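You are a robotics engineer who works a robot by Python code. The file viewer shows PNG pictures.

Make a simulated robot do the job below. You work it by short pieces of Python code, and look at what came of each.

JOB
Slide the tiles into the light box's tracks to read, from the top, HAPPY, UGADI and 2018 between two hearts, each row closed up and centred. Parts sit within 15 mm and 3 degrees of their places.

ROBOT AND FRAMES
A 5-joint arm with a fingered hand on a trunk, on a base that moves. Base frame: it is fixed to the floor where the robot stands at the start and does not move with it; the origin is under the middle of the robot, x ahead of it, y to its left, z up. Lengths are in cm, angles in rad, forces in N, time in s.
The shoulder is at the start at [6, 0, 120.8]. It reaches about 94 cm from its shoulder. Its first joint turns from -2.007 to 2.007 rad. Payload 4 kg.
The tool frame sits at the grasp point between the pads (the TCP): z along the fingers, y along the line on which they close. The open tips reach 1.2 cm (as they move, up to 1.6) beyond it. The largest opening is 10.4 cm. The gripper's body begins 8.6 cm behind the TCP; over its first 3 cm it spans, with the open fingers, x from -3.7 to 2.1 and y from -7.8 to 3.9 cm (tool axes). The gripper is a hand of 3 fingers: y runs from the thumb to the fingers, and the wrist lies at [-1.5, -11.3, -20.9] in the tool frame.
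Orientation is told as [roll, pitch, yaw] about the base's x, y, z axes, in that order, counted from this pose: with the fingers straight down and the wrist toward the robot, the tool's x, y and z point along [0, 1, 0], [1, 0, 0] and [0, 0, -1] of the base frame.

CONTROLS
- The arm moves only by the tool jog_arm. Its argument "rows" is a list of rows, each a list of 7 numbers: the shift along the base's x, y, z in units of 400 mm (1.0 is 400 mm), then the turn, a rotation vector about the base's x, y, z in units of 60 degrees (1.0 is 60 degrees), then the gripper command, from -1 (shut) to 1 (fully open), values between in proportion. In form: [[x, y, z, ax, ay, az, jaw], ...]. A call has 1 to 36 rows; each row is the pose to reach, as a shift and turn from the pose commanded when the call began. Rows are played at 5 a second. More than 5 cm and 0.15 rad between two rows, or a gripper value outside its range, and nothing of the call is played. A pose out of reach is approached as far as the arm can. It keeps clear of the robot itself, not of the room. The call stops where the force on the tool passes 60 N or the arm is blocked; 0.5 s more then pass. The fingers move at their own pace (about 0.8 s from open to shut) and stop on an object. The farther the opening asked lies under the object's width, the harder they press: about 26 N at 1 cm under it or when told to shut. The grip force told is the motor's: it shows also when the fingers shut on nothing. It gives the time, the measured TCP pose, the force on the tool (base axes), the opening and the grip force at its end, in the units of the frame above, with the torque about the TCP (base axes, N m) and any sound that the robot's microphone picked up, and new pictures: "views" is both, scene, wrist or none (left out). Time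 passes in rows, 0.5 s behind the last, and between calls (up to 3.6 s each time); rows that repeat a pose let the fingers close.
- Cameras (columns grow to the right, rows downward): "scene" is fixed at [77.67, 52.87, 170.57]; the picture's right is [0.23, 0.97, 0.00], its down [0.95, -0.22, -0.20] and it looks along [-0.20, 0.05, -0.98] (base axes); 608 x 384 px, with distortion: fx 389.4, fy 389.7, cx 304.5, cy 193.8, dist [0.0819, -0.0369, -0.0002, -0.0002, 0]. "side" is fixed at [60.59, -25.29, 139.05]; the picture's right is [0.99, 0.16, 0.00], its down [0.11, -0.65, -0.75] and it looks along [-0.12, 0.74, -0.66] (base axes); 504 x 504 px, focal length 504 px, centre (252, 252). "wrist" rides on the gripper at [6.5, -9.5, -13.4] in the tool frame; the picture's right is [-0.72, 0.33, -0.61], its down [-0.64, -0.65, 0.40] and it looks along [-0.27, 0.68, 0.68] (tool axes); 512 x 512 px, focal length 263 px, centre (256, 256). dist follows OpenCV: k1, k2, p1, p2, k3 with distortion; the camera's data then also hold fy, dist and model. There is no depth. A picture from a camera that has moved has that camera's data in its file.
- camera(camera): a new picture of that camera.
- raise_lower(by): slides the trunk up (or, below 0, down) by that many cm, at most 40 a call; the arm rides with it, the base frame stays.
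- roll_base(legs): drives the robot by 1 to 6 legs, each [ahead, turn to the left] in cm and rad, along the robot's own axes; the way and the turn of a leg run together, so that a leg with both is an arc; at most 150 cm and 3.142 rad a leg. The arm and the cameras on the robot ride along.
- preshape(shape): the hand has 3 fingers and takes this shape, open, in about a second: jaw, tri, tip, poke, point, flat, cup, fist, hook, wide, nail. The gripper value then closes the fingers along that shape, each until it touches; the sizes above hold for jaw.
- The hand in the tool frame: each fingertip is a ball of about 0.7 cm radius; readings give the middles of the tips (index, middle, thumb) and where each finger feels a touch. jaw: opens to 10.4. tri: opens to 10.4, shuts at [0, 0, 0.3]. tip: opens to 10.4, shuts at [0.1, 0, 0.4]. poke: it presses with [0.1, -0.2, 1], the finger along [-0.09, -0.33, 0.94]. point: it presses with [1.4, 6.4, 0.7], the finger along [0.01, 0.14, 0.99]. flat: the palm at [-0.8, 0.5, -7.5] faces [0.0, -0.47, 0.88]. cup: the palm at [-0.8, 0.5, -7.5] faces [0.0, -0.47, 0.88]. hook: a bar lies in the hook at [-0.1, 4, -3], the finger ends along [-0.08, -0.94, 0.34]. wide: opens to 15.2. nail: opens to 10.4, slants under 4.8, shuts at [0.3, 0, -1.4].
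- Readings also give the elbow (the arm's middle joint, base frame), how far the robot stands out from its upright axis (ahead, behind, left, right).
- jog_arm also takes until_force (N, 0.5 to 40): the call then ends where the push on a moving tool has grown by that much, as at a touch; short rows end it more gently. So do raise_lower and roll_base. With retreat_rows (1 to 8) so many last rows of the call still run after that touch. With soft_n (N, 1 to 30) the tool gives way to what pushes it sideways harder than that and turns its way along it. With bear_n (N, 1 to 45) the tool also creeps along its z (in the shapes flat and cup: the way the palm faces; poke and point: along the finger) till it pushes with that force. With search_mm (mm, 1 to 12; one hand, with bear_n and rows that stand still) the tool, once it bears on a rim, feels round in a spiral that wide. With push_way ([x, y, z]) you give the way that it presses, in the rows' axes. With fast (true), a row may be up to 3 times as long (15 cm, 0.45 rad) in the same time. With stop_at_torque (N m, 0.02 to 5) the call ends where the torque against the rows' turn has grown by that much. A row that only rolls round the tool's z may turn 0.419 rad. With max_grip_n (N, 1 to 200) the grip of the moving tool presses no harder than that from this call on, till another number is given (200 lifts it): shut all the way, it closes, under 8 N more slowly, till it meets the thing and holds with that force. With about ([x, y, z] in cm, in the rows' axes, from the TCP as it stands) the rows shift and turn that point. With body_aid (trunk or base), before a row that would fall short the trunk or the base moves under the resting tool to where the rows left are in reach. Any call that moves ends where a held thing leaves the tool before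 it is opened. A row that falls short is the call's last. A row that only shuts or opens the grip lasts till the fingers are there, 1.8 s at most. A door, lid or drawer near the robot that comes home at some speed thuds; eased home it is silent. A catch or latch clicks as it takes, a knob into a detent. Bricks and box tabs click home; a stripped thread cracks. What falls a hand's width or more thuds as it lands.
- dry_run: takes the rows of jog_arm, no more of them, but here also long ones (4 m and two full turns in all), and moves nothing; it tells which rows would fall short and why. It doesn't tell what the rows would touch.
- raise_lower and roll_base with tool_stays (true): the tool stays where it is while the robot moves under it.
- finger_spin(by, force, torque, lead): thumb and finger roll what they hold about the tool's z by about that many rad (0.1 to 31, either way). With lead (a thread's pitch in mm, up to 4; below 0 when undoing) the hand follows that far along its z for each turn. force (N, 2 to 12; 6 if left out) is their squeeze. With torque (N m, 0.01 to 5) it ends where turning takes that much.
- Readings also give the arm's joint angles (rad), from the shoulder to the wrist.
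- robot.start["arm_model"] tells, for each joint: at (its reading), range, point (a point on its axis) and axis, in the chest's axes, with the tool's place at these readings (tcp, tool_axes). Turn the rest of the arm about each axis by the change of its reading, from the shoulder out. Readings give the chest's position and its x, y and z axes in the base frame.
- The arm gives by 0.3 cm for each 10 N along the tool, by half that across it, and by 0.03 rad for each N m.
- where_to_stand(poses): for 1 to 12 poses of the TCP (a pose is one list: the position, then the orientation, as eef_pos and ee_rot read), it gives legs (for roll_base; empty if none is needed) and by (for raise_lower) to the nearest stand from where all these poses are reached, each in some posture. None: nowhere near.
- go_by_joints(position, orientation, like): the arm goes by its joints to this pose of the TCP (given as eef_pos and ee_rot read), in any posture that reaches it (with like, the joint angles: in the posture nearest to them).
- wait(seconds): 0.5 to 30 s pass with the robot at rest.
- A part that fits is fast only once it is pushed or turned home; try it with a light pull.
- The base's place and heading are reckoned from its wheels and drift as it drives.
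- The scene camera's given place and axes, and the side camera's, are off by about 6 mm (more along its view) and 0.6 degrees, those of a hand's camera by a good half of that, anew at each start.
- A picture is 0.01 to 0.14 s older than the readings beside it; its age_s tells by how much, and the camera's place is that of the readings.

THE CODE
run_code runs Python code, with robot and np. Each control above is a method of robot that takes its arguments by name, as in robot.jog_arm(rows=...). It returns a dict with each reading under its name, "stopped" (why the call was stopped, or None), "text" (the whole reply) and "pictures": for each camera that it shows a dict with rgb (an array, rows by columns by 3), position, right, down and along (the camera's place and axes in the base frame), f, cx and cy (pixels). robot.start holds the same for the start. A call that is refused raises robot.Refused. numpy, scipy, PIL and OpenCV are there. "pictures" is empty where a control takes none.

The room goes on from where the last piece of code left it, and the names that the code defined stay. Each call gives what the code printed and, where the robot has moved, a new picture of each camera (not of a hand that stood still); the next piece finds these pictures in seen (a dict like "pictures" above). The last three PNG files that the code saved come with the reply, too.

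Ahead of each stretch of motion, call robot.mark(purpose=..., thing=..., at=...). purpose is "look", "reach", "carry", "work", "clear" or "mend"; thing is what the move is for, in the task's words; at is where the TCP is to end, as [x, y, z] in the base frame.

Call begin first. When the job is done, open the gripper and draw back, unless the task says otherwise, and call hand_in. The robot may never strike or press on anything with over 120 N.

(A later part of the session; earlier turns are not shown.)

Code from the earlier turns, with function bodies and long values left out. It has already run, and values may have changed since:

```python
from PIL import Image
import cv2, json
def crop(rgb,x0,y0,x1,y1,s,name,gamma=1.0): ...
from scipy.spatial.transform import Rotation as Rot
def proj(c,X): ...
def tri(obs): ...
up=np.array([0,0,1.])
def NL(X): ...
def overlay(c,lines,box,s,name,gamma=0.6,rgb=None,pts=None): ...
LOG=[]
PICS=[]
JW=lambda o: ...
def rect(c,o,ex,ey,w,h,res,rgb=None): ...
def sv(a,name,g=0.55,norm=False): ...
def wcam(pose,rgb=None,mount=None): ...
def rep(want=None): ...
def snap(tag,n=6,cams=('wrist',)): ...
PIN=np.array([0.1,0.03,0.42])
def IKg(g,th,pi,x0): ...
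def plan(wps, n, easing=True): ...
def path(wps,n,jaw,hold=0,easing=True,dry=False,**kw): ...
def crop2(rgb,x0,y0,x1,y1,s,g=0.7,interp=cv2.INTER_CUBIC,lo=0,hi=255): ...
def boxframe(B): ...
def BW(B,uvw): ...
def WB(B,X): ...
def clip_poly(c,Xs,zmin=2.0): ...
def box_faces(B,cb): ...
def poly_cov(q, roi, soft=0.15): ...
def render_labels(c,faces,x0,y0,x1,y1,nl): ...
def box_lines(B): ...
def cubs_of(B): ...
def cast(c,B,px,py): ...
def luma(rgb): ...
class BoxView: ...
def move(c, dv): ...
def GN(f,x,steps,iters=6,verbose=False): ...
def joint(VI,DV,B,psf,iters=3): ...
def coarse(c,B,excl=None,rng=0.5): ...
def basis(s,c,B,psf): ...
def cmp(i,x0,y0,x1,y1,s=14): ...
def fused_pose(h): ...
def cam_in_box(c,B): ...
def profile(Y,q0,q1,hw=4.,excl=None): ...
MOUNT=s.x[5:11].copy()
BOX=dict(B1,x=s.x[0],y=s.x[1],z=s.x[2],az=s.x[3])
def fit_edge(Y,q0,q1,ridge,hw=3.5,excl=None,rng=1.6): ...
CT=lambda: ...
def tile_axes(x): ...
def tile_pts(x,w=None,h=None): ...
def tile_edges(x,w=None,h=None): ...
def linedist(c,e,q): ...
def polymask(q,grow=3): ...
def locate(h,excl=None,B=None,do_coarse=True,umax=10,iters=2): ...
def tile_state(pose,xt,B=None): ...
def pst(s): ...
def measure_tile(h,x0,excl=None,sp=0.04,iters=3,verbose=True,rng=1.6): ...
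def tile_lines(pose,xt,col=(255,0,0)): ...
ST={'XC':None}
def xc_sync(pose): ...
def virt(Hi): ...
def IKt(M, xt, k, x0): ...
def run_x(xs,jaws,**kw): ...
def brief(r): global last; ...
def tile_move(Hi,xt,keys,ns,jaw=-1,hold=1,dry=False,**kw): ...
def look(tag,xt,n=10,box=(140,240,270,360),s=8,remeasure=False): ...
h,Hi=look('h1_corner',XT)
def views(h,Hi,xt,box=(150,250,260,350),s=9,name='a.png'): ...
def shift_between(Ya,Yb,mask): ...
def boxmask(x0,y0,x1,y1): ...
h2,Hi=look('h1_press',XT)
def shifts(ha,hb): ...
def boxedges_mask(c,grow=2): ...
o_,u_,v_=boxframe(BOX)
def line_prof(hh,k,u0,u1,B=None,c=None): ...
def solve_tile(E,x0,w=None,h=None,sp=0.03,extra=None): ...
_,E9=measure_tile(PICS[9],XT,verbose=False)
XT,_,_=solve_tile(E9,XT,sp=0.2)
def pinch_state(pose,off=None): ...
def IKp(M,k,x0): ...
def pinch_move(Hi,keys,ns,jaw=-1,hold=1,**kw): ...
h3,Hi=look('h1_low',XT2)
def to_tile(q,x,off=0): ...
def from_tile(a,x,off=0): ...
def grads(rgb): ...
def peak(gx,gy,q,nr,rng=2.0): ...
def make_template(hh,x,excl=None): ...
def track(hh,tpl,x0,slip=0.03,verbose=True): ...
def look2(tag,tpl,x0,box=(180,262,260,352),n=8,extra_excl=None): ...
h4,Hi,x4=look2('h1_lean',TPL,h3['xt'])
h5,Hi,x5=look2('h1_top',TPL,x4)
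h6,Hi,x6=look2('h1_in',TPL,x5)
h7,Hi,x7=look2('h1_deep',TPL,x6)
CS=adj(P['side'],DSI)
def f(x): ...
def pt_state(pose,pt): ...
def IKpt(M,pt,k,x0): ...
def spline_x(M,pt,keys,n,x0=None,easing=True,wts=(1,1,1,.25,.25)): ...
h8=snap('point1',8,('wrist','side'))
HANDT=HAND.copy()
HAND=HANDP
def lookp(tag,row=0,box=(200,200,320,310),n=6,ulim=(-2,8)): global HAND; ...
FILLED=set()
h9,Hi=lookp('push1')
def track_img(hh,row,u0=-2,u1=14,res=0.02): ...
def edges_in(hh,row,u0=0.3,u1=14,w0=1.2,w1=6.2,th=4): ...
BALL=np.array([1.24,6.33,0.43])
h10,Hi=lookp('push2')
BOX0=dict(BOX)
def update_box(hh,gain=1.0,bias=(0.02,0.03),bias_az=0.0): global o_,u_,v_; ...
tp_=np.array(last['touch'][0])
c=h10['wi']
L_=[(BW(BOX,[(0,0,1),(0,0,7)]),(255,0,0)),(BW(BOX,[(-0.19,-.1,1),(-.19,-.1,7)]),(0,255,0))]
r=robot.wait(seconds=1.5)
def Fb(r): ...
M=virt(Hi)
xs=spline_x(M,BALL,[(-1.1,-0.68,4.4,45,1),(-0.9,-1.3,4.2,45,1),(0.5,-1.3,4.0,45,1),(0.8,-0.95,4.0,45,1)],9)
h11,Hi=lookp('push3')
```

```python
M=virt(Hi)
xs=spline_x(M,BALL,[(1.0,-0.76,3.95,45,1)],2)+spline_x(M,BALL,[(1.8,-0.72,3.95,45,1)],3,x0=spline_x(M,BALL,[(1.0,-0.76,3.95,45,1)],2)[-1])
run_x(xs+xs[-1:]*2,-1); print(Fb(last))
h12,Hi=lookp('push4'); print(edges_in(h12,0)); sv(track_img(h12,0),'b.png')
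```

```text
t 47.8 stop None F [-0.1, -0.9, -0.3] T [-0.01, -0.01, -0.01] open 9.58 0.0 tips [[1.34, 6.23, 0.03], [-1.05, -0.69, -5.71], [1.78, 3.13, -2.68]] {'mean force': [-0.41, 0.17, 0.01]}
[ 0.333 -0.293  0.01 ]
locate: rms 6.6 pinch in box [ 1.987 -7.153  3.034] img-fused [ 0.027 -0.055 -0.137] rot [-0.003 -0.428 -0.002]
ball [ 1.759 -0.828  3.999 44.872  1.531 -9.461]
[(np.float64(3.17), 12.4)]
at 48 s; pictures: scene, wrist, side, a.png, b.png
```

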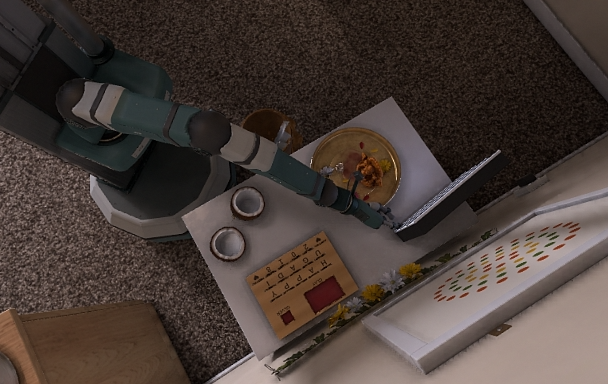

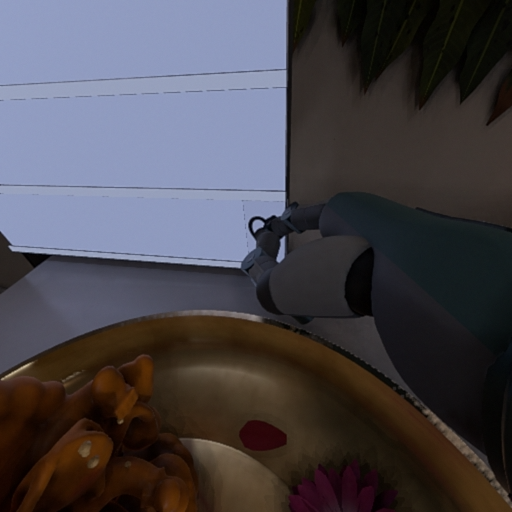

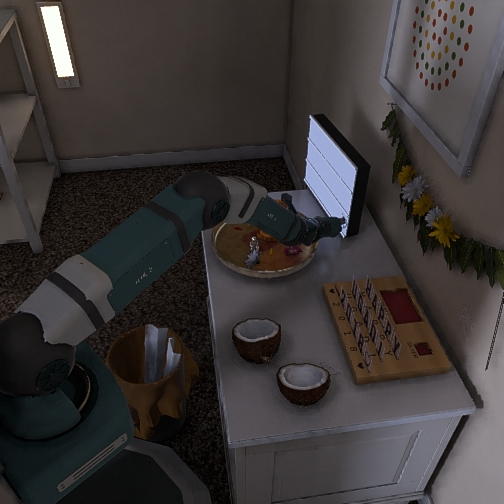

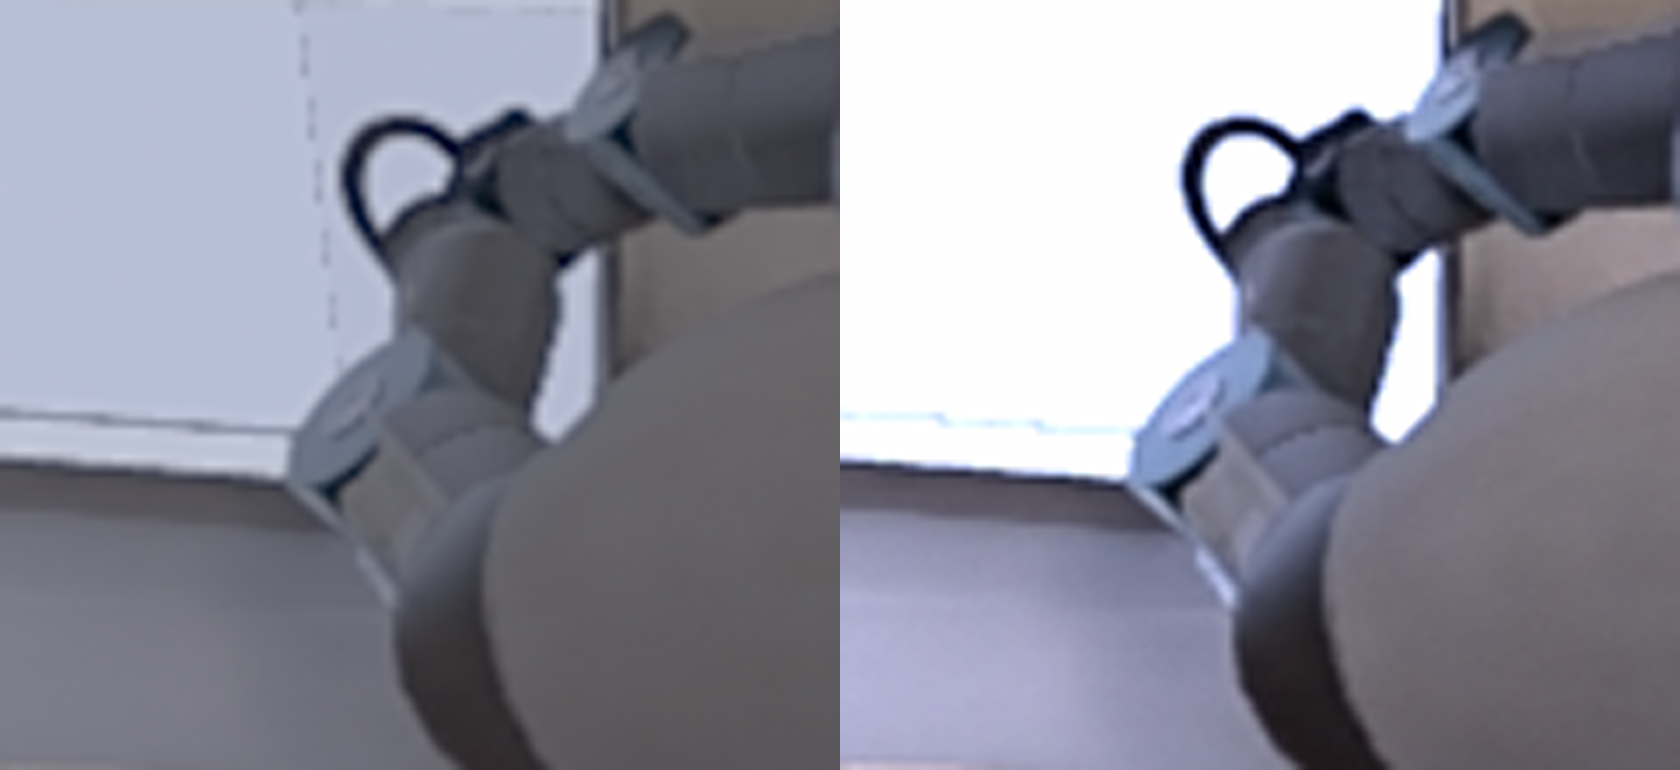

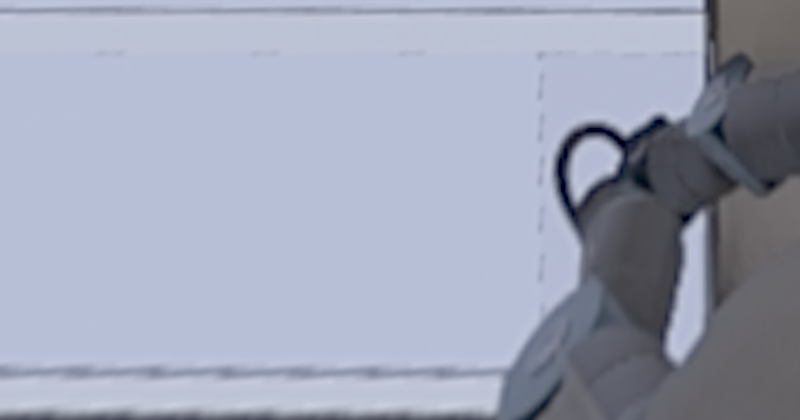

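```python
M=virt(Hi); k=pt_state(M(ST['XC']),BALL)[:5]
x1=spline_x(M,BALL,[k+[0.1,0.15,0,0,0]],2); xs=x1+spline_x(M,BALL,[k+[0.7,0.17,0,0,0]],3,x0=x1[-1])
run_x(xs+xs[-1:]*2,-1); print(Fb(last))
h13,Hi=lookp('push5'); print(edges_in(h13,0)); sv(track_img(h13,0),'b.png')
```

```text
t 49.3 stop None F [-1.2, -0.1, -0.2] T [0.01, -0.03, 0.01] open 0.0 0.1 tips [[1.42, 6.22, 0.03], [-1.05, -0.69, -5.71], [1.78, 3.13, -2.68]] {'mean force': [-0.82, -0.09, 0.39], 'touch': [[1.17, 6.83, 0.36], None, None]}
[ 0.28  -0.776  0.39 ]
locate: rms 6.4 pinch in box [ 2.724 -7.102  2.979] img-fused [ 0.053 -0.161 -0.062] rot [-0.007 -0.206 -0.136]
ball [ 2.509 -0.771  3.911 45.004  1.207 -9.319]
[(np.float64(3.21), 12.6)]
at 49 s; pictures: scene, wrist, side, a.png, b.png
```

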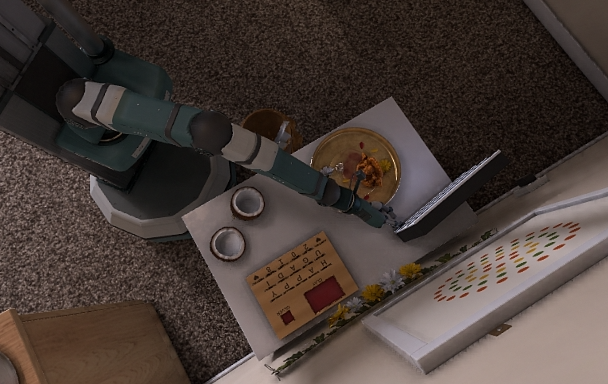

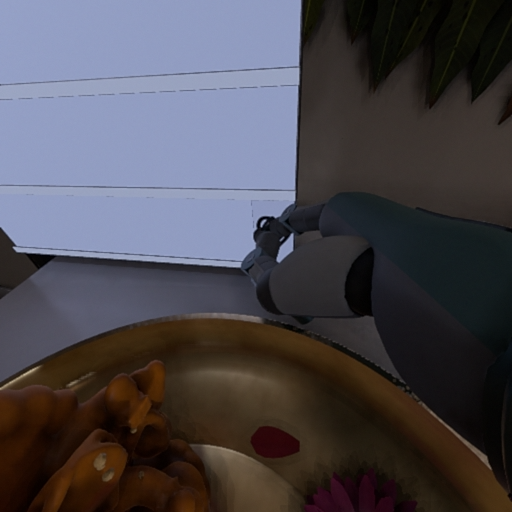

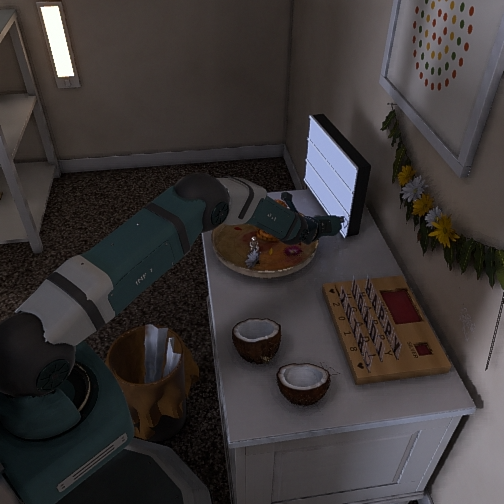

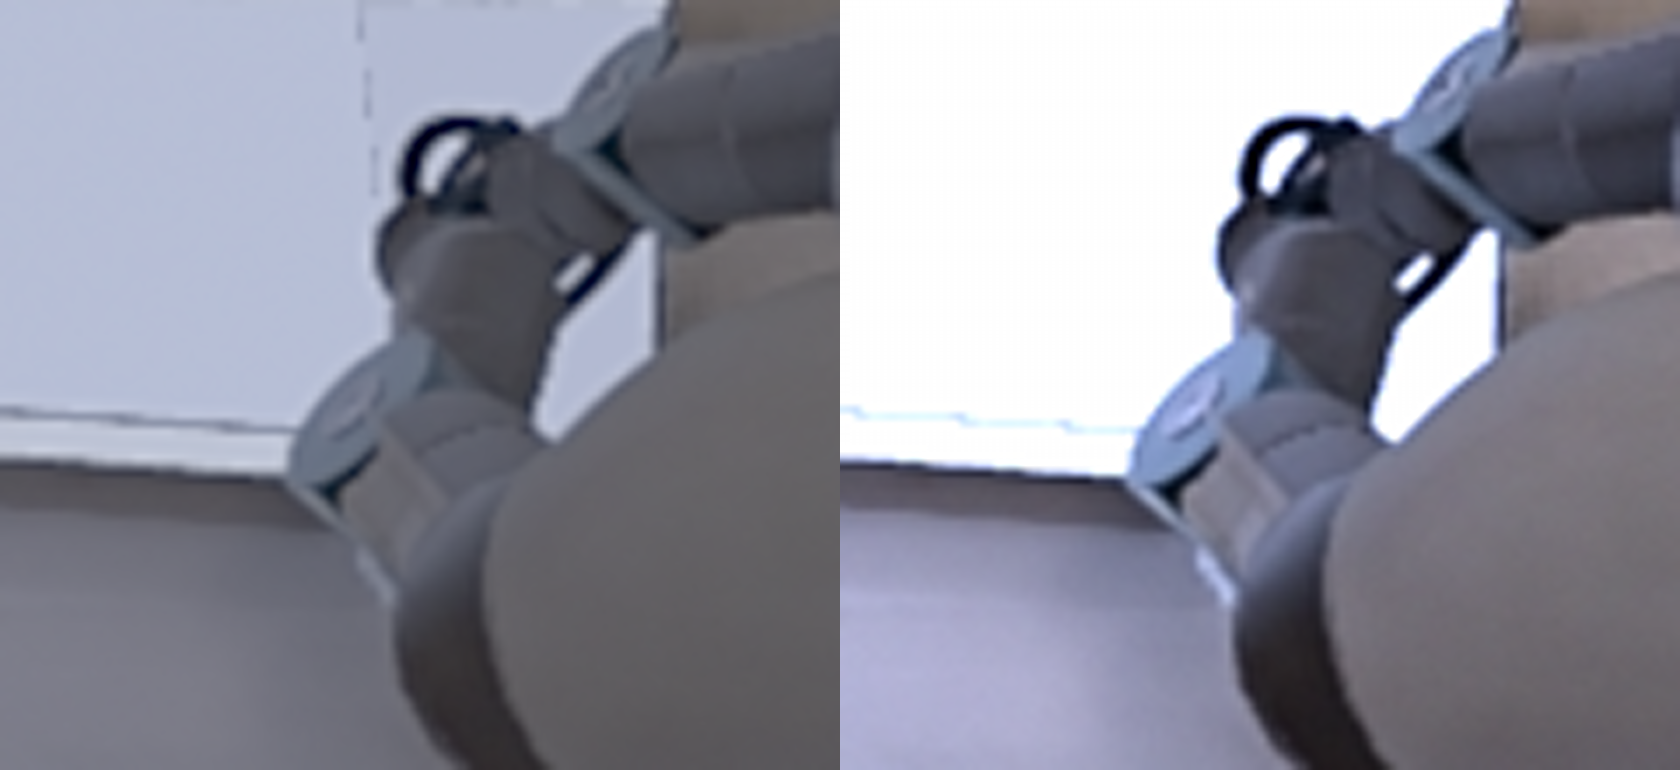

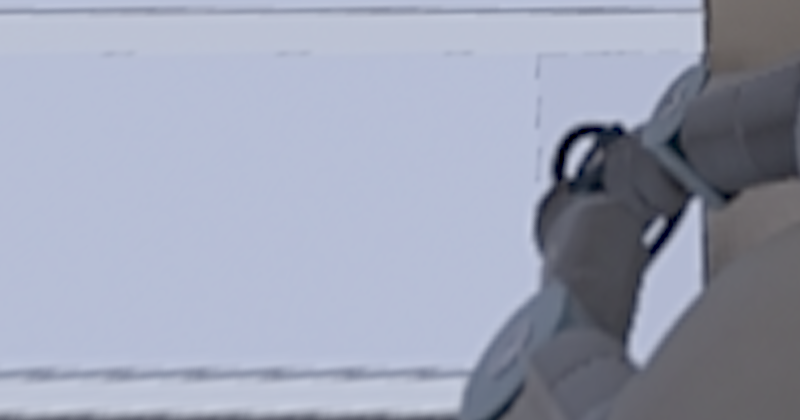

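```python
for hh in (h7,h10,h11,h12,h13):
    c=hh['wi']; cb=WB(BOX if hh is not h7 else BOX0,c['position']); Bx=BOX if hh is not h7 else BOX0; o,u,v=boxframe(Bx)
    a=luma(rect(c,BW(Bx,(0.5,0,13)),-u,-up,1.5,4,0.05)); print(hh['tag'],cb); print(np.round(a.mean(0)).astype(int))
Image.fromarray(np.hstack([crop2(h13['w']['rgb'],280,40,320,200,7,0.6),crop2(h12['w']['rgb'],270,40,310,200,7,0.6),crop2(h11['w']['rgb'],252,40,292,200,7,0.6),crop2(h7['w']['rgb'],255,90,315,250,7,0.6)])).save('a.png')
```

```text
h1_deep [-0.734 -9.658 21.084]
[153 153 153 153 153 153 153 154 157 159 121  61  19   4   8  26  41  42  41  41  40  39  36  34  32  30  29  27  26  23]
push2 [ -3.396 -17.344  17.245]
[153 153 153 153 153 153 154 157 157 132  93  62  34  15  10  12  13  13  13  13  12  12  20  37  49  50  49  48  49  49]
push3 [ -2.314 -17.619  16.909]
[156 156 156 156 156 155 156 160 161 134  90  52  24  13  13  15  14  14  21  39  52  53  51  50  51  51  51  51  51  51]
push4 [ -1.478 -17.618  16.798]
[152 152 152 152 152 152 151 153 156 154 125  84  45  20  11  13  23  41  52  52  51  51  51  52  52  53  53  53  53  53]
push5 [ -0.811 -17.487  16.787]
[151 151 151 151 151 151 151 154 158 143  97  49  19  23  45  55  54  53  53  53  53  54  54  54  54  54  54  54  54  54]
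at 49 s; pictures: a.png
```

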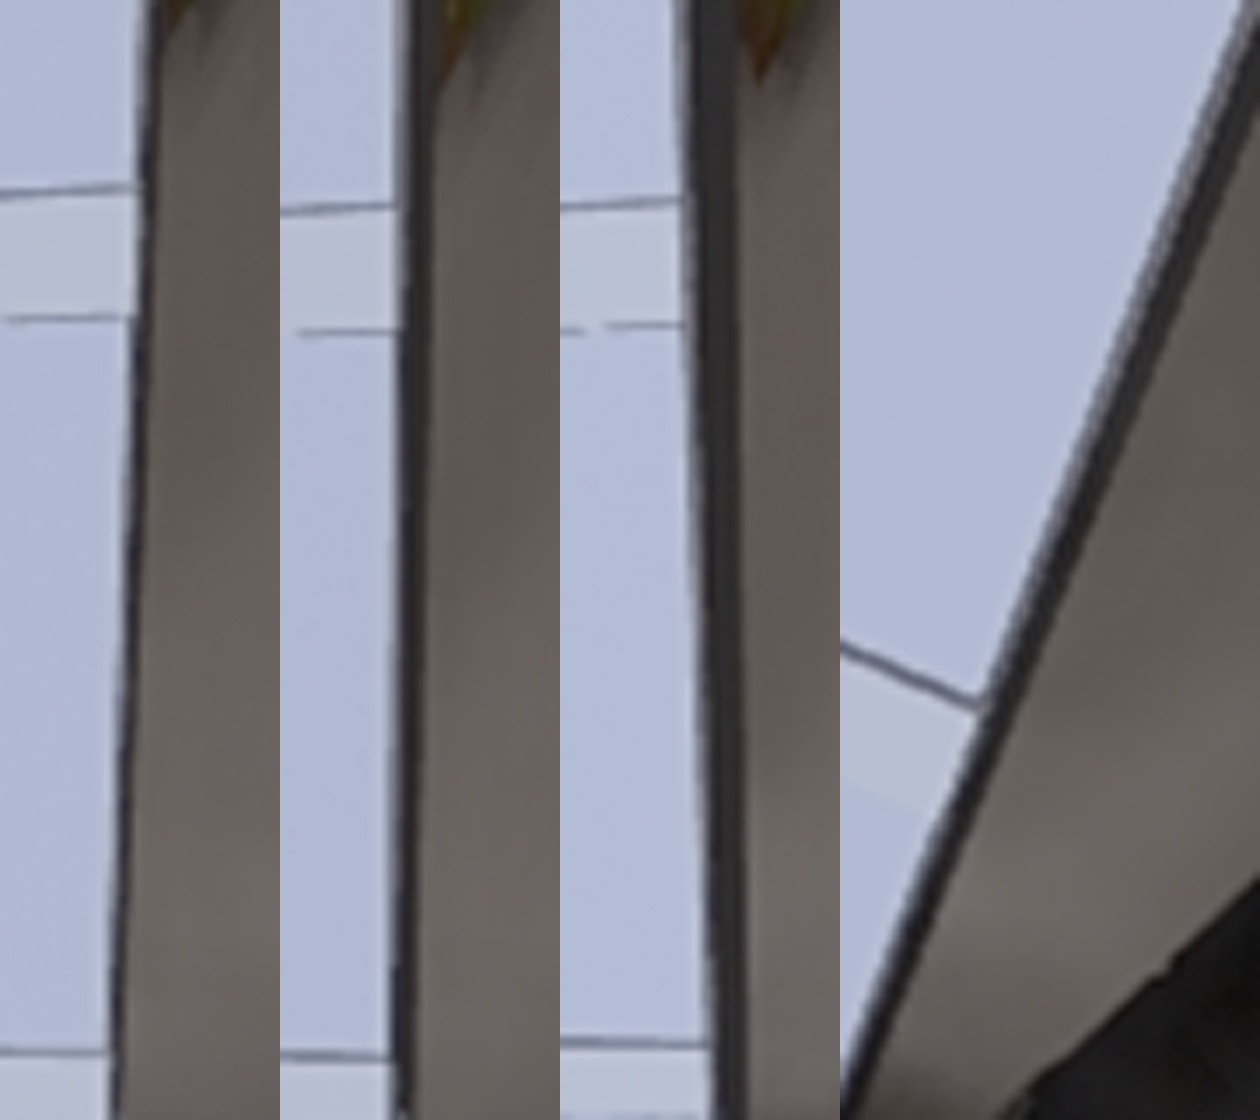

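```python
Hi=update_box(h13,gain=0.7,bias_az=np.radians(0.05)); M=virt(Hi)
xs=spline_x(M,BALL,[(2.0,-1.6,4.6,45,1),(-1.5,-1.8,7,45,0),(-4.0,-1.2,8.5,45,0)],7)
run_x(xs,-1)
r=robot.preshape(shape='tip'); brief(r)
robot.mark(purpose='work',thing='left heart tile',at=[float(v) for v in BW(BOX,(1.6,2.3,4.2))])
OT=4.9
THB=np.array([-0.05,-(0.72+0.525*OT)+0.16,0.27+0.2]); IXB=np.array([-0.05,0.62+0.53*OT+0.16,0.35+0.2])
print(pt_state(M(ST['XC']),THB))
xs=spline_x(M,THB,[(-1.6,-4,6,47,0),(-1.2,-1.5,4.3,48,0),(0.0,-1.3,4.0,48,0)],10)
for x in xs: print(pt_state(M(x),THB),pt_state(M(x),IXB)[:3],NL(M(x)[0]+M(x)[1]@IXB),pt_state(M(x),np.array([-1,0.8,-3.2]))[:3])
X,e=tri([(PICS[5]['wi'] if 'wi' in PICS[5] else PICS[5]['w'],(107,36)),(PICS[3]['w'],(70,106))]); print('leaf tip',NL(X),WB(BOX,X),e)
X,e=tri([(PICS[9]['w'],(253,88)),(h8['w'],(220,107))]); print('leaf tip',NL(X),WB(BOX,X),e)
X,e=tri([(PICS[4]['w'],(110,38)),(h8['w'],(220,107))]); print('leaf tip',NL(X),WB(BOX,X),e)
X,e=tri([(PICS[3]['w'],(130,57)),(CS,(406,175))]); print('flower',NL(X),WB(BOX,X),e)
```

```text
box now: shift [1.146 0.041] az 26.26
t 51.1 stop None F [0.0, 0.2, 0.5] T [0.04, -0.02, 0.0] open 0.0 0.1 tips [[1.48, 6.26, -0.03], [-1.05, -0.69, -5.71], [1.78, 3.13, -2.68]] {}
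t 52.0 stop None F [-0.2, 0.2, -0.1] T [0.0, 0.0, -0.01] open 9.92 0.2 tips [[0.16, 5.82, 0.31], [-0.86, -0.43, -4.8], [0.28, -5.1, 0.43]] {}
[ -2.654 -10.608   7.56   45.      0.    -13.481]
[ -2.608 -10.319   7.556  45.073   0.    -13.598] [-4.083 -3.979  7.499] [88.992 54.11  58.27 ] [-6.71  -7.266  9.475]
[ -2.476  -9.495   7.506  45.289  -0.    -13.933] [-3.989 -3.163  7.45 ] [89.786 54.321 58.221] [-6.603 -6.467  9.413]
[ -2.278  -8.249   7.326  45.634   0.    -14.44 ] [-3.846 -1.931  7.27 ] [90.985 54.64  58.041] [-6.443 -5.26   9.213]
[ -2.038  -6.741   6.96   46.086   0.    -15.052] [-3.672 -0.44   6.904] [92.436 55.025 57.675] [-6.248 -3.801  8.821]
[ -1.783  -5.143   6.433  46.604   0.    -15.7  ] [-3.488  1.139  6.378] [93.972 55.434 57.149] [-6.042 -2.256  8.264]
[ -1.546  -3.589   5.811  47.157  -0.    -16.342] [-3.322  2.674  5.756] [95.467 55.82  56.527] [-5.855 -0.754  7.61 ]
[ -1.393  -2.09    4.83   47.799   0.    -17.04 ] [-3.244  4.151  4.776] [96.918 56.109 55.547] [-5.755  0.687  6.591]
[ -1.123  -1.456   4.244  48.      0.    -17.171] [-2.988  4.781  4.19 ] [97.504 56.452 54.961] [-5.498  1.309  5.993]
[ -0.336  -1.313   4.047  48.      0.    -16.736] [-2.153  4.938  3.993] [97.539 57.301 54.764] [-4.689  1.484  5.796]
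[ -0.     -1.3     4.     48.      0.    -16.538] [-1.796  4.957  3.946] [97.507 57.657 54.717] [-4.343  1.513  5.75 ]
leaf tip [119.089  74.643  55.964] [11.913 28.755  5.193] [np.float64(0.41506242473520755), np.float64(0.41506242473521915)]
leaf tip [102.201  59.978  66.398] [-0.173  9.936 15.628] [np.float64(0.14720845717628167), np.float64(0.14720845717628128)]
leaf tip [103.664  60.691  66.014] [ 0.321 11.486 15.243] [np.float64(0.07610149087552896), np.float64(0.07610149087552043)]
flower [100.958  50.135  75.62 ] [-9.736  7.291 24.849] [np.float64(0.07153855830691504), np.float64(0.07153855830692438)]
at 52 s; pictures: scene, wrist, side
```

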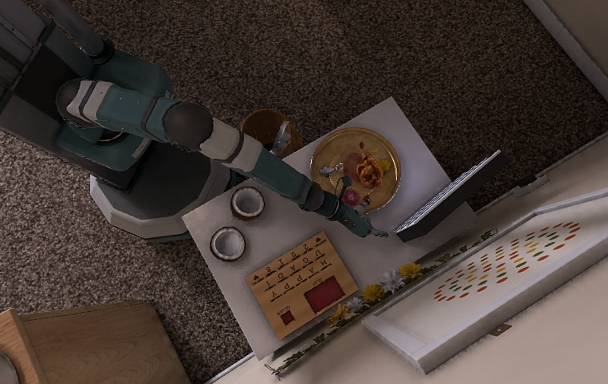

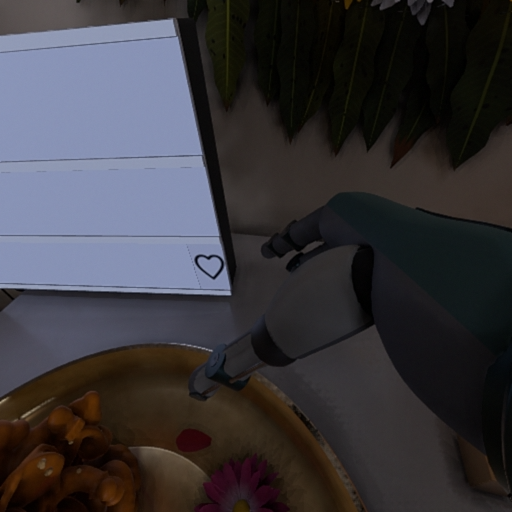

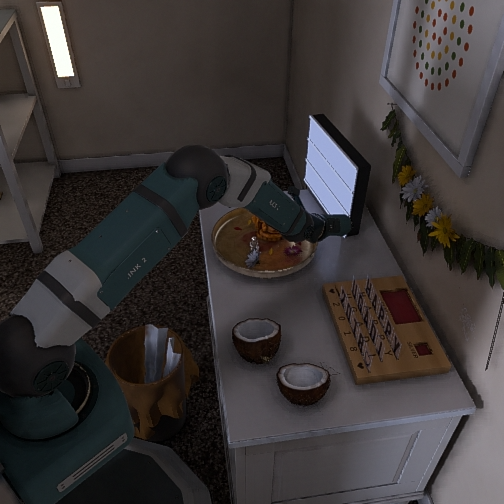

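```python
run_x(xs+xs[-1:],[JW(OT)]*(len(xs)+1))
HANDO=np.zeros((512,512),np.uint8); cv2.fillPoly(HANDO,[np.array([[198,362],[205,335],[240,310],[246,280],[244,266],[290,220],[330,185],[512,205],[512,512],[440,440],[375,335],[290,372],[215,385]])],1)
def lookt(tag,row=0,box=(170,250,310,390),n=6):
    global HAND
    HAND=HANDO; hh=snap(tag,n); c=wcam(fused_pose(hh),None,MOUNT); ex=np.zeros((512,512),bool)
    for rr in range(3):
        if rr in FILLED or rr==row:
            z=BOX['z0']+rr*BOX['pitch']; ex|=polymask(proj(c,BW(BOX,[(-2,0,z+1.3),(12,0,z+1.3),(12,0,z+6),(-2,0,z+6)])),1)
    Hi=locate(hh,ex); print('thumb',pt_state(Hi,THB),'F',Fb(last))
    crop(hh['wi']['rgb'],*box,6,'a.png',0.55); sv(track_img(hh,row,-2,16),'b.png'); print(edges_in(hh,row))
    return hh,Hi
h14,Hi=lookt('th1')
```

```text
t 54.5 stop None F [1.3, 0.3, 0.9] T [0.0, 0.0, 0.01] open 4.83 0.1 tips [[0.04, 3.12, 0.45], [-1.01, -0.37, -4.69], [0.01, -3.21, 0.24]] {}
locate: rms 6.8 pinch in box [-0.802  1.69   4.221] img-fused [ 0.111 -0.039 -0.096] rot [ 0.046 -0.083  0.14 ]
thumb [  0.032  -1.362   4.085  48.088  -0.179 -16.431] F [-0.306  1.299  0.9  ]
[(np.float64(2.61), 4.6), (np.float64(3.21), 30.1)]
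at 55 s; pictures: scene, wrist, side, a.png, b.png
```

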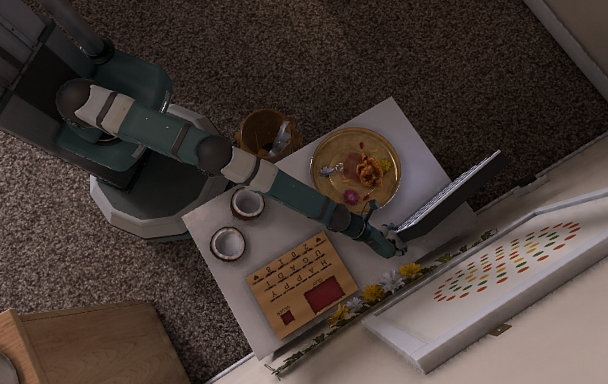

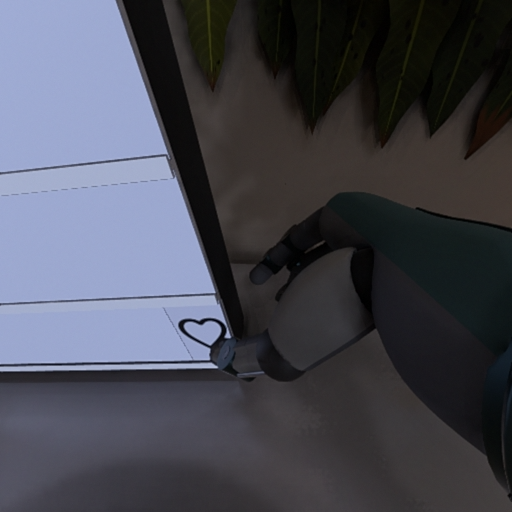

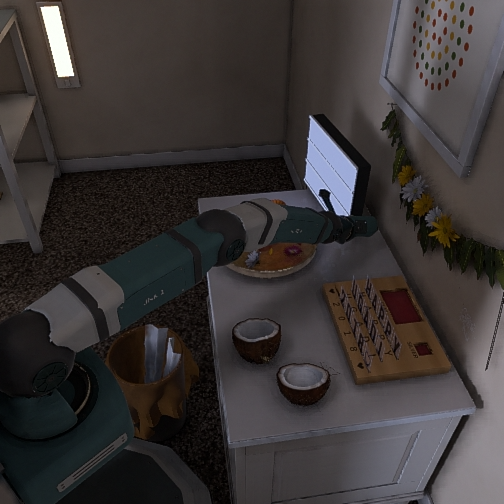

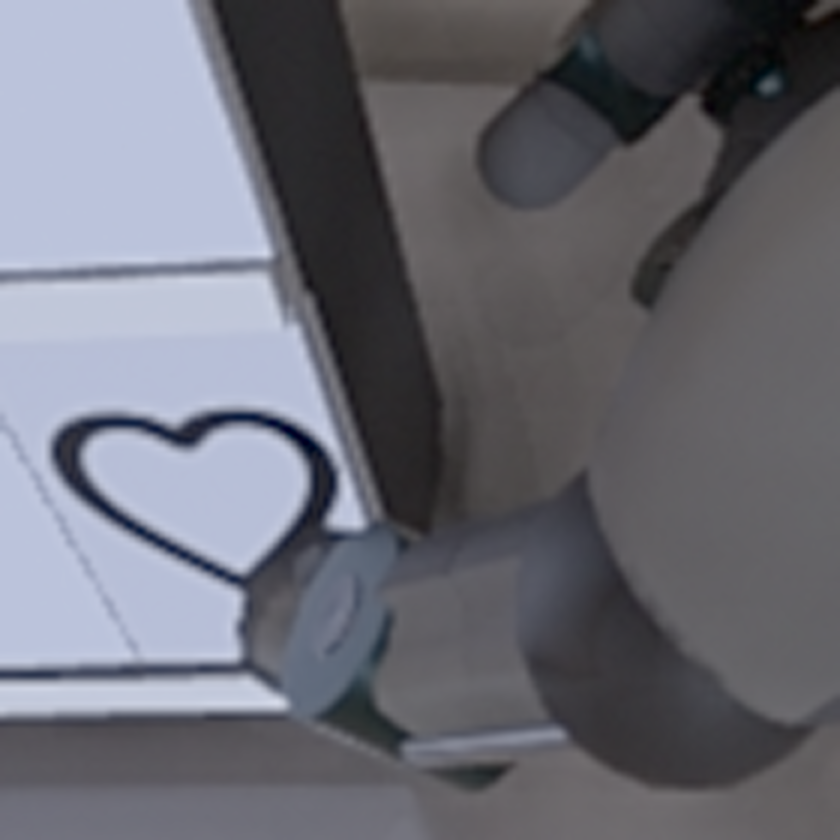

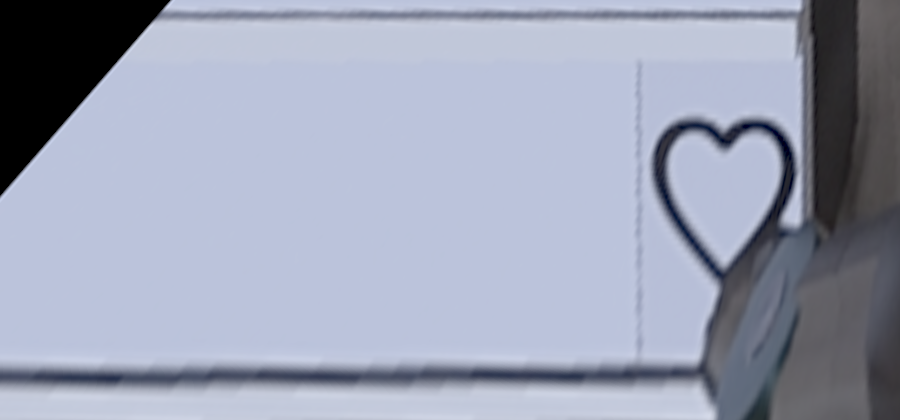

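```python
THB=np.array([-0.05,-3.23+0.16,0.27+0.2]); M=virt(Hi); print(pt_state(M(ST['XC']),THB))
x1=spline_x(M,THB,[(0.35,-0.86,4.0,48,0)],3,easing=False); xs=x1+spline_x(M,THB,[(1.4,-0.80,4.0,48,0)],4,x0=x1[-1],easing=False)
run_x(xs+xs[-1:]*2,JW(OT))
h15,Hi=lookt('th2')
```

```text
[  0.014  -1.302   4.085  48.088  -0.179 -16.431]
t 56.4 stop None F [-0.3, -0.7, 0.2] T [0.0, -0.03, 0.04] open 4.84 0.0 tips [[0.04, 3.12, 0.45], [-1.01, -0.37, -4.69], [0.01, -3.21, 0.24]] {'mean force': [-0.14, -0.25, 0.26]}
locate: rms 7.4 pinch in box [0.606 2.175 4.14 ] img-fused [ 0.132 -0.026  0.009] rot [ 0.002 -0.063 -0.059]
thumb [  1.384  -0.826   3.986  47.945   0.163 -15.721] F [-0.162 -0.236  0.26 ]
[(np.float64(3.55), 29.5)]
at 56 s; pictures: scene, wrist, side, a.png, b.png
```

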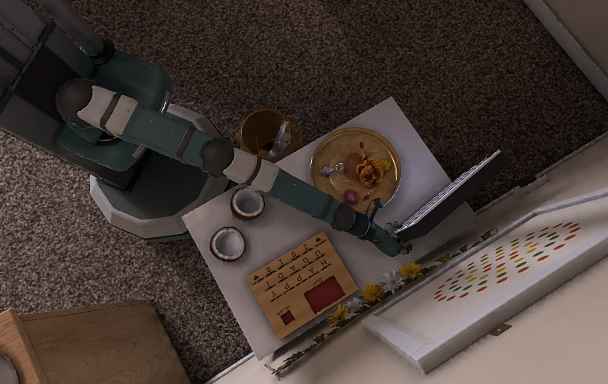

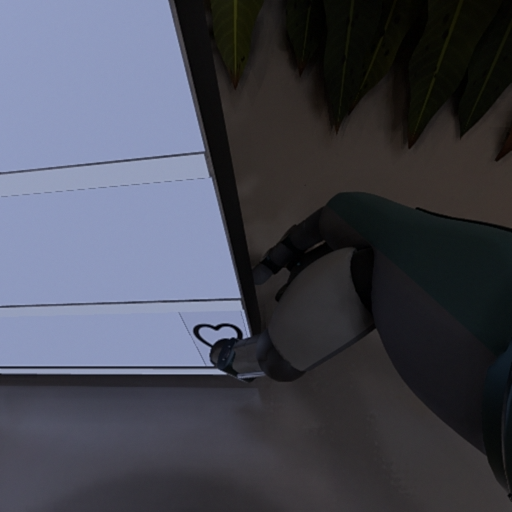

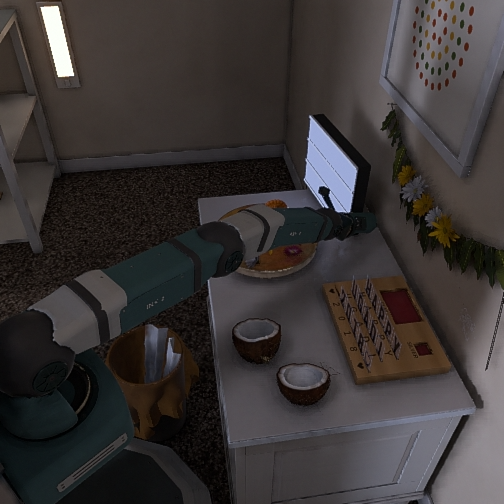

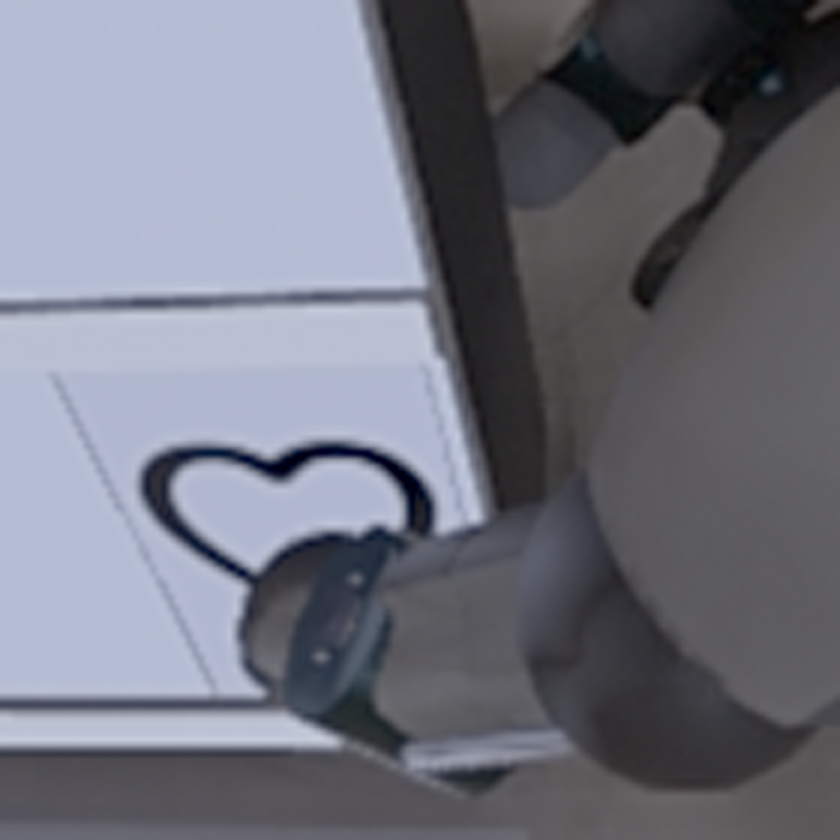

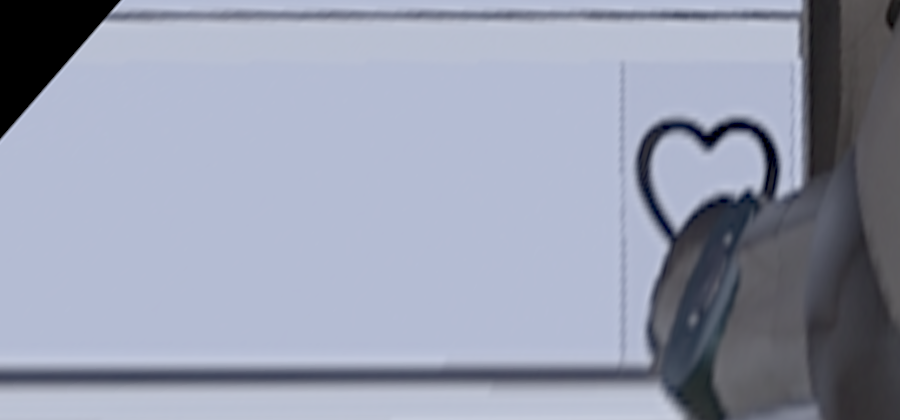

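```python
M=virt(Hi)
xs=spline_x(M,THB,[(1.55,-0.79,4.0,48,0.16),(2.6,-0.77,4.0,48,0.16)],5,easing=False)
run_x(xs+xs[-1:]*2,JW(OT))
h16,Hi=lookt('th3')
```

```text
t 57.9 stop None F [-0.2, -0.4, 0.0] T [-0.06, -0.01, 0.03] open 4.86 0.0 tips [[0.04, 3.12, 0.45], [-1.01, -0.37, -4.69], [0.01, -3.21, 0.24]] {'mean force': [-0.05, 0.08, -0.35]}
locate: rms 8.0 pinch in box [1.851 2.229 4.164] img-fused [ 0.105 -0.053 -0.068] rot [-0.038 -0.135 -0.029]
thumb [  2.602  -0.78    4.017  48.143   0.039 -15.176] F [ 0.094 -0.009 -0.35 ]
[(np.float64(4.57), 26.6)]
at 58 s; pictures: scene, wrist, side, a.png, b.png
```

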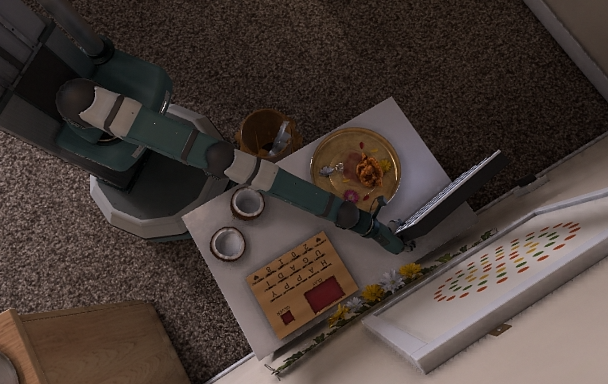

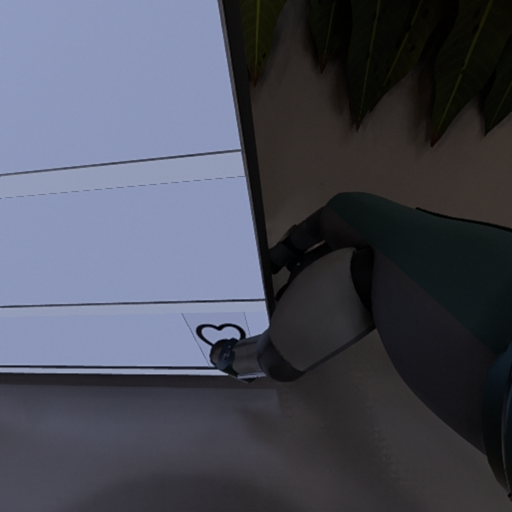

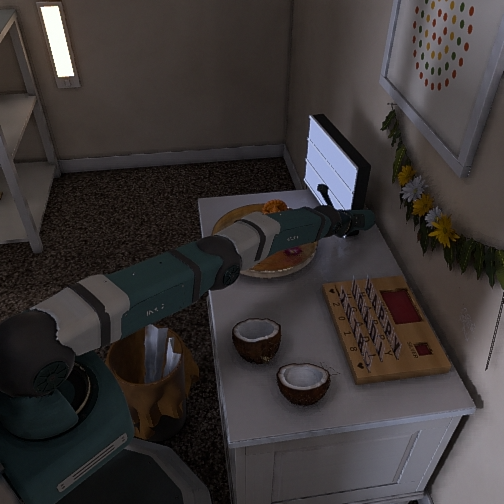

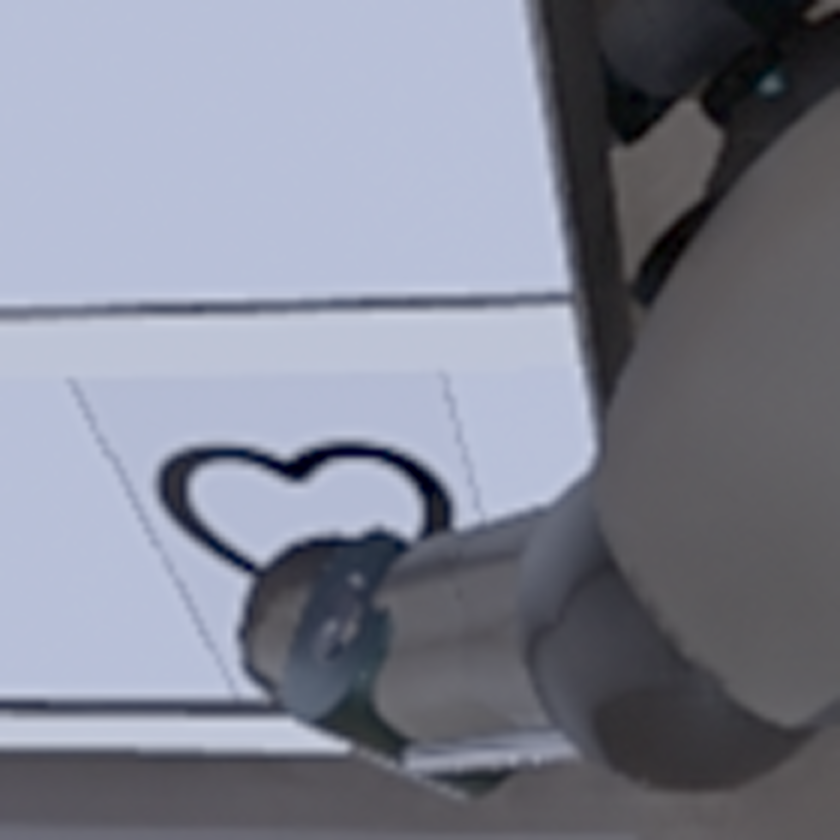

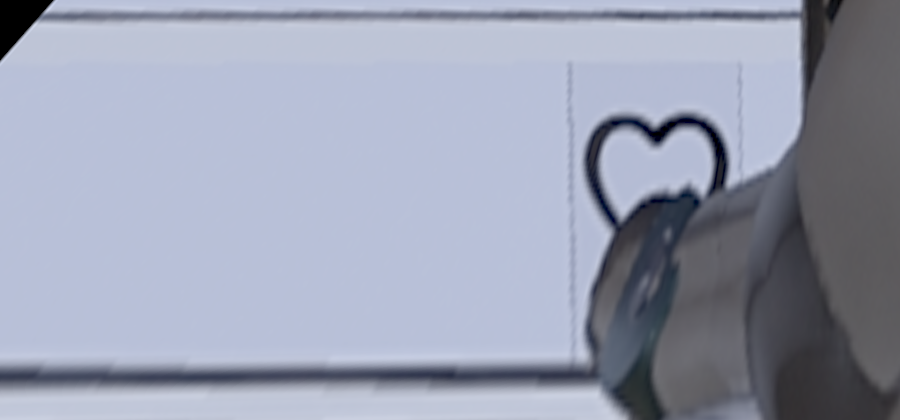

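```python
BOXN=BOX; BOX=dict(BOX0); o_,u_,v_=boxframe(BOX); HAND=HANDT
def vat(s,u,w):
    # plane's v at (u,w)
    A=np.array([[s[k][0],s[k][2],1] for k in('T','B','BR')]); k=np.linalg.solve(A,[s[k][1] for k in('T','B','BR')]); return k@[u,w,1]
def wb0(s,u=0): return s['B'][2]+(s['BR'][2]-s['B'][2])*(u-s['B'][0])/(s['BR'][0]-s['B'][0])
for TT,TW,THt in [(0.0,3.41,6.62),(0.0,3.42,6.66),(0.0,3.42,6.60)]:
    x9,r,sd=solve_tile(E9,XT,sp=0.5); print(TT,TW,THt,np.degrees(x9[:3]),x9[3:],round(r@r,1)); tp=make_template(PICS[9],x9)
    for hh in (h,h2,h3,h4,h5,h6,h7):
        x0=np.array(hh['xt']); x0[3:]=x9[3:]; x0[1]-=0.02
        x=track(hh,tp,x0,verbose=False); s=tile_state(hh['img'],x)
        print('  ',hh['tag'].ljust(10),'T',s['T'],'B',s['B'],'P',s['P'],'v@-0.1 bottom/pinch/top',np.round([vat(s,-0.1,w) for w in (0.6,5.5,7.2)],3),'wb0 %.3f'%wb0(s),'ypg %.1f %.1f %.1f'%(s['yaw'],s['pitch'],s['gamma']))
BOX=BOXN; o_,u_,v_=boxframe(BOX)
```

```text
0.0 3.41 6.62 [ 6.65  -1.867  0.903] [0.729 1.217 0.175] 0.5
   h1_corner  T [-0.331 -0.029  7.431] B [ 0.264 -0.184  0.84 ] P [-2.883  0.095  5.98 ] v@-0.1 bottom/pinch/top [-0.167 -0.078 -0.047] wb0 0.815 ypg 3.3 -1.0 5.2
   h1_press   T [-0.362 -0.014  7.434] B [ 0.24  -0.181  0.844] P [-2.904  0.206  5.983] v@-0.1 bottom/pinch/top [-0.152 -0.071 -0.043] wb0 0.822 ypg 5.4 -0.9 5.3
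   h1_low     T [-0.198 -0.055  7.331] B [ 0.453 -0.155  0.744] P [-2.715  0.257  5.86 ] v@-0.1 bottom/pinch/top [-0.086 -0.072 -0.067] wb0 0.699 ypg 7.1 -0.2 5.7
   h1_lean    T [-0.312 -0.044  7.339] B [ 0.542 -0.16   0.775] P [-2.779  0.185  5.79 ] v@-0.1 bottom/pinch/top [-0.1   -0.074 -0.065] wb0 0.704 ypg 5.4 -0.3 7.5
   h1_top     T [ 0.37  -0.151  7.343] B [ 0.63  -0.19   0.728] P [-2.212  0.185  6.043] v@-0.1 bottom/pinch/top [-0.095 -0.091 -0.09 ] wb0 0.703 ypg 7.4 -0.0 2.3
   h1_in      T [ 1.093 -0.211  7.285] B [ 1.069 -0.155  0.666] P [-1.595 -0.118  6.097] v@-0.1 bottom/pinch/top [-0.119 -0.159 -0.173] wb0 0.670 ypg 1.8 0.5 -0.2
   h1_deep    T [ 1.761 -0.248  7.399] B [ 1.968 -0.195  0.783] P [-0.886 -0.144  6.133] v@-0.1 bottom/pinch/top [-0.121 -0.166 -0.181] wb0 0.722 ypg 2.0 0.5 1.8
0.0 3.42 6.66 [ 6.653 -1.754  0.908] [0.737 1.191 0.197] 0.4
   h1_corner  T [-0.326 -0.012  7.405] B [ 0.274 -0.154  0.774] P [-2.882  0.116  5.98 ] v@-0.1 bottom/pinch/top [-0.135 -0.056 -0.028] wb0 0.749 ypg 3.3 -0.9 5.2
   h1_press   T [-0.357  0.005  7.409] B [ 0.25  -0.15   0.778] P [-2.902  0.227  5.983] v@-0.1 bottom/pinch/top [-0.119 -0.048 -0.023] wb0 0.755 ypg 5.4 -0.8 5.3
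   h1_low     T [-0.191 -0.036  7.305] B [ 0.463 -0.124  0.678] P [-2.712  0.278  5.86 ] v@-0.1 bottom/pinch/top [-0.054 -0.049 -0.048] wb0 0.631 ypg 7.1 -0.1 5.7
   h1_lean    T [-0.306 -0.027  7.312] B [ 0.552 -0.132  0.708] P [-2.777  0.206  5.791] v@-0.1 bottom/pinch/top [-0.069 -0.053 -0.047] wb0 0.636 ypg 5.4 -0.2 7.5
   h1_top     T [ 0.376 -0.133  7.316] B [ 0.638 -0.161  0.661] P [-2.21   0.206  6.043] v@-0.1 bottom/pinch/top [-0.064 -0.069 -0.071] wb0 0.635 ypg 7.4 0.1 2.3
   h1_in      T [ 1.097 -0.194  7.262] B [ 1.077 -0.128  0.602] P [-1.594 -0.096  6.098] v@-0.1 bottom/pinch/top [-0.09  -0.138 -0.155] wb0 0.606 ypg 1.8 0.6 -0.2
   h1_deep    T [ 1.765 -0.231  7.374] B [ 1.976 -0.166  0.717] P [-0.885 -0.123  6.133] v@-0.1 bottom/pinch/top [-0.091 -0.144 -0.162] wb0 0.655 ypg 2.1 0.6 1.8
0.0 3.42 6.6 [ 6.645 -2.086  0.894] [0.735 1.153 0.219] 0.9
   h1_corner  T [-0.32   0.017  7.365] B [ 0.272 -0.163  0.794] P [-2.881  0.138  5.979] v@-0.1 bottom/pinch/top [-0.145 -0.037 -0.   ] wb0 0.769 ypg 3.3 -1.3 5.2
   h1_press   T [-0.35   0.033  7.369] B [ 0.248 -0.159  0.799] P [-2.9    0.249  5.981] v@-0.1 bottom/pinch/top [-0.13  -0.029  0.006] wb0 0.776 ypg 5.4 -1.2 5.3
   h1_low     T [-0.184 -0.009  7.266] B [ 0.46  -0.133  0.699] P [-2.709  0.3    5.859] v@-0.1 bottom/pinch/top [-0.063 -0.031 -0.02 ] wb0 0.652 ypg 7.1 -0.4 5.7
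   h1_lean    T [-0.299  0.001  7.272] B [ 0.549 -0.139  0.729] P [-2.775  0.228  5.789] v@-0.1 bottom/pinch/top [-0.078 -0.034 -0.019] wb0 0.656 ypg 5.4 -0.5 7.5
   h1_top     T [ 0.383 -0.105  7.275] B [ 0.637 -0.168  0.68 ] P [-2.207  0.228  6.042] v@-0.1 bottom/pinch/top [-0.072 -0.05  -0.043] wb0 0.655 ypg 7.4 -0.3 2.3
   h1_in      T [ 1.103 -0.165  7.221] B [ 1.076 -0.137  0.621] P [-1.594 -0.074  6.097] v@-0.1 bottom/pinch/top [-0.099 -0.12  -0.127] wb0 0.625 ypg 1.8 0.2 -0.2
   h1_deep    T [ 1.772 -0.202  7.332] B [ 1.975 -0.174  0.735] P [-0.885 -0.101  6.132] v@-0.1 bottom/pinch/top [-0.099 -0.126 -0.135] wb0 0.675 ypg 2.1 0.3 1.8
at 58 s; pictures: none, as the robot has not moved
```

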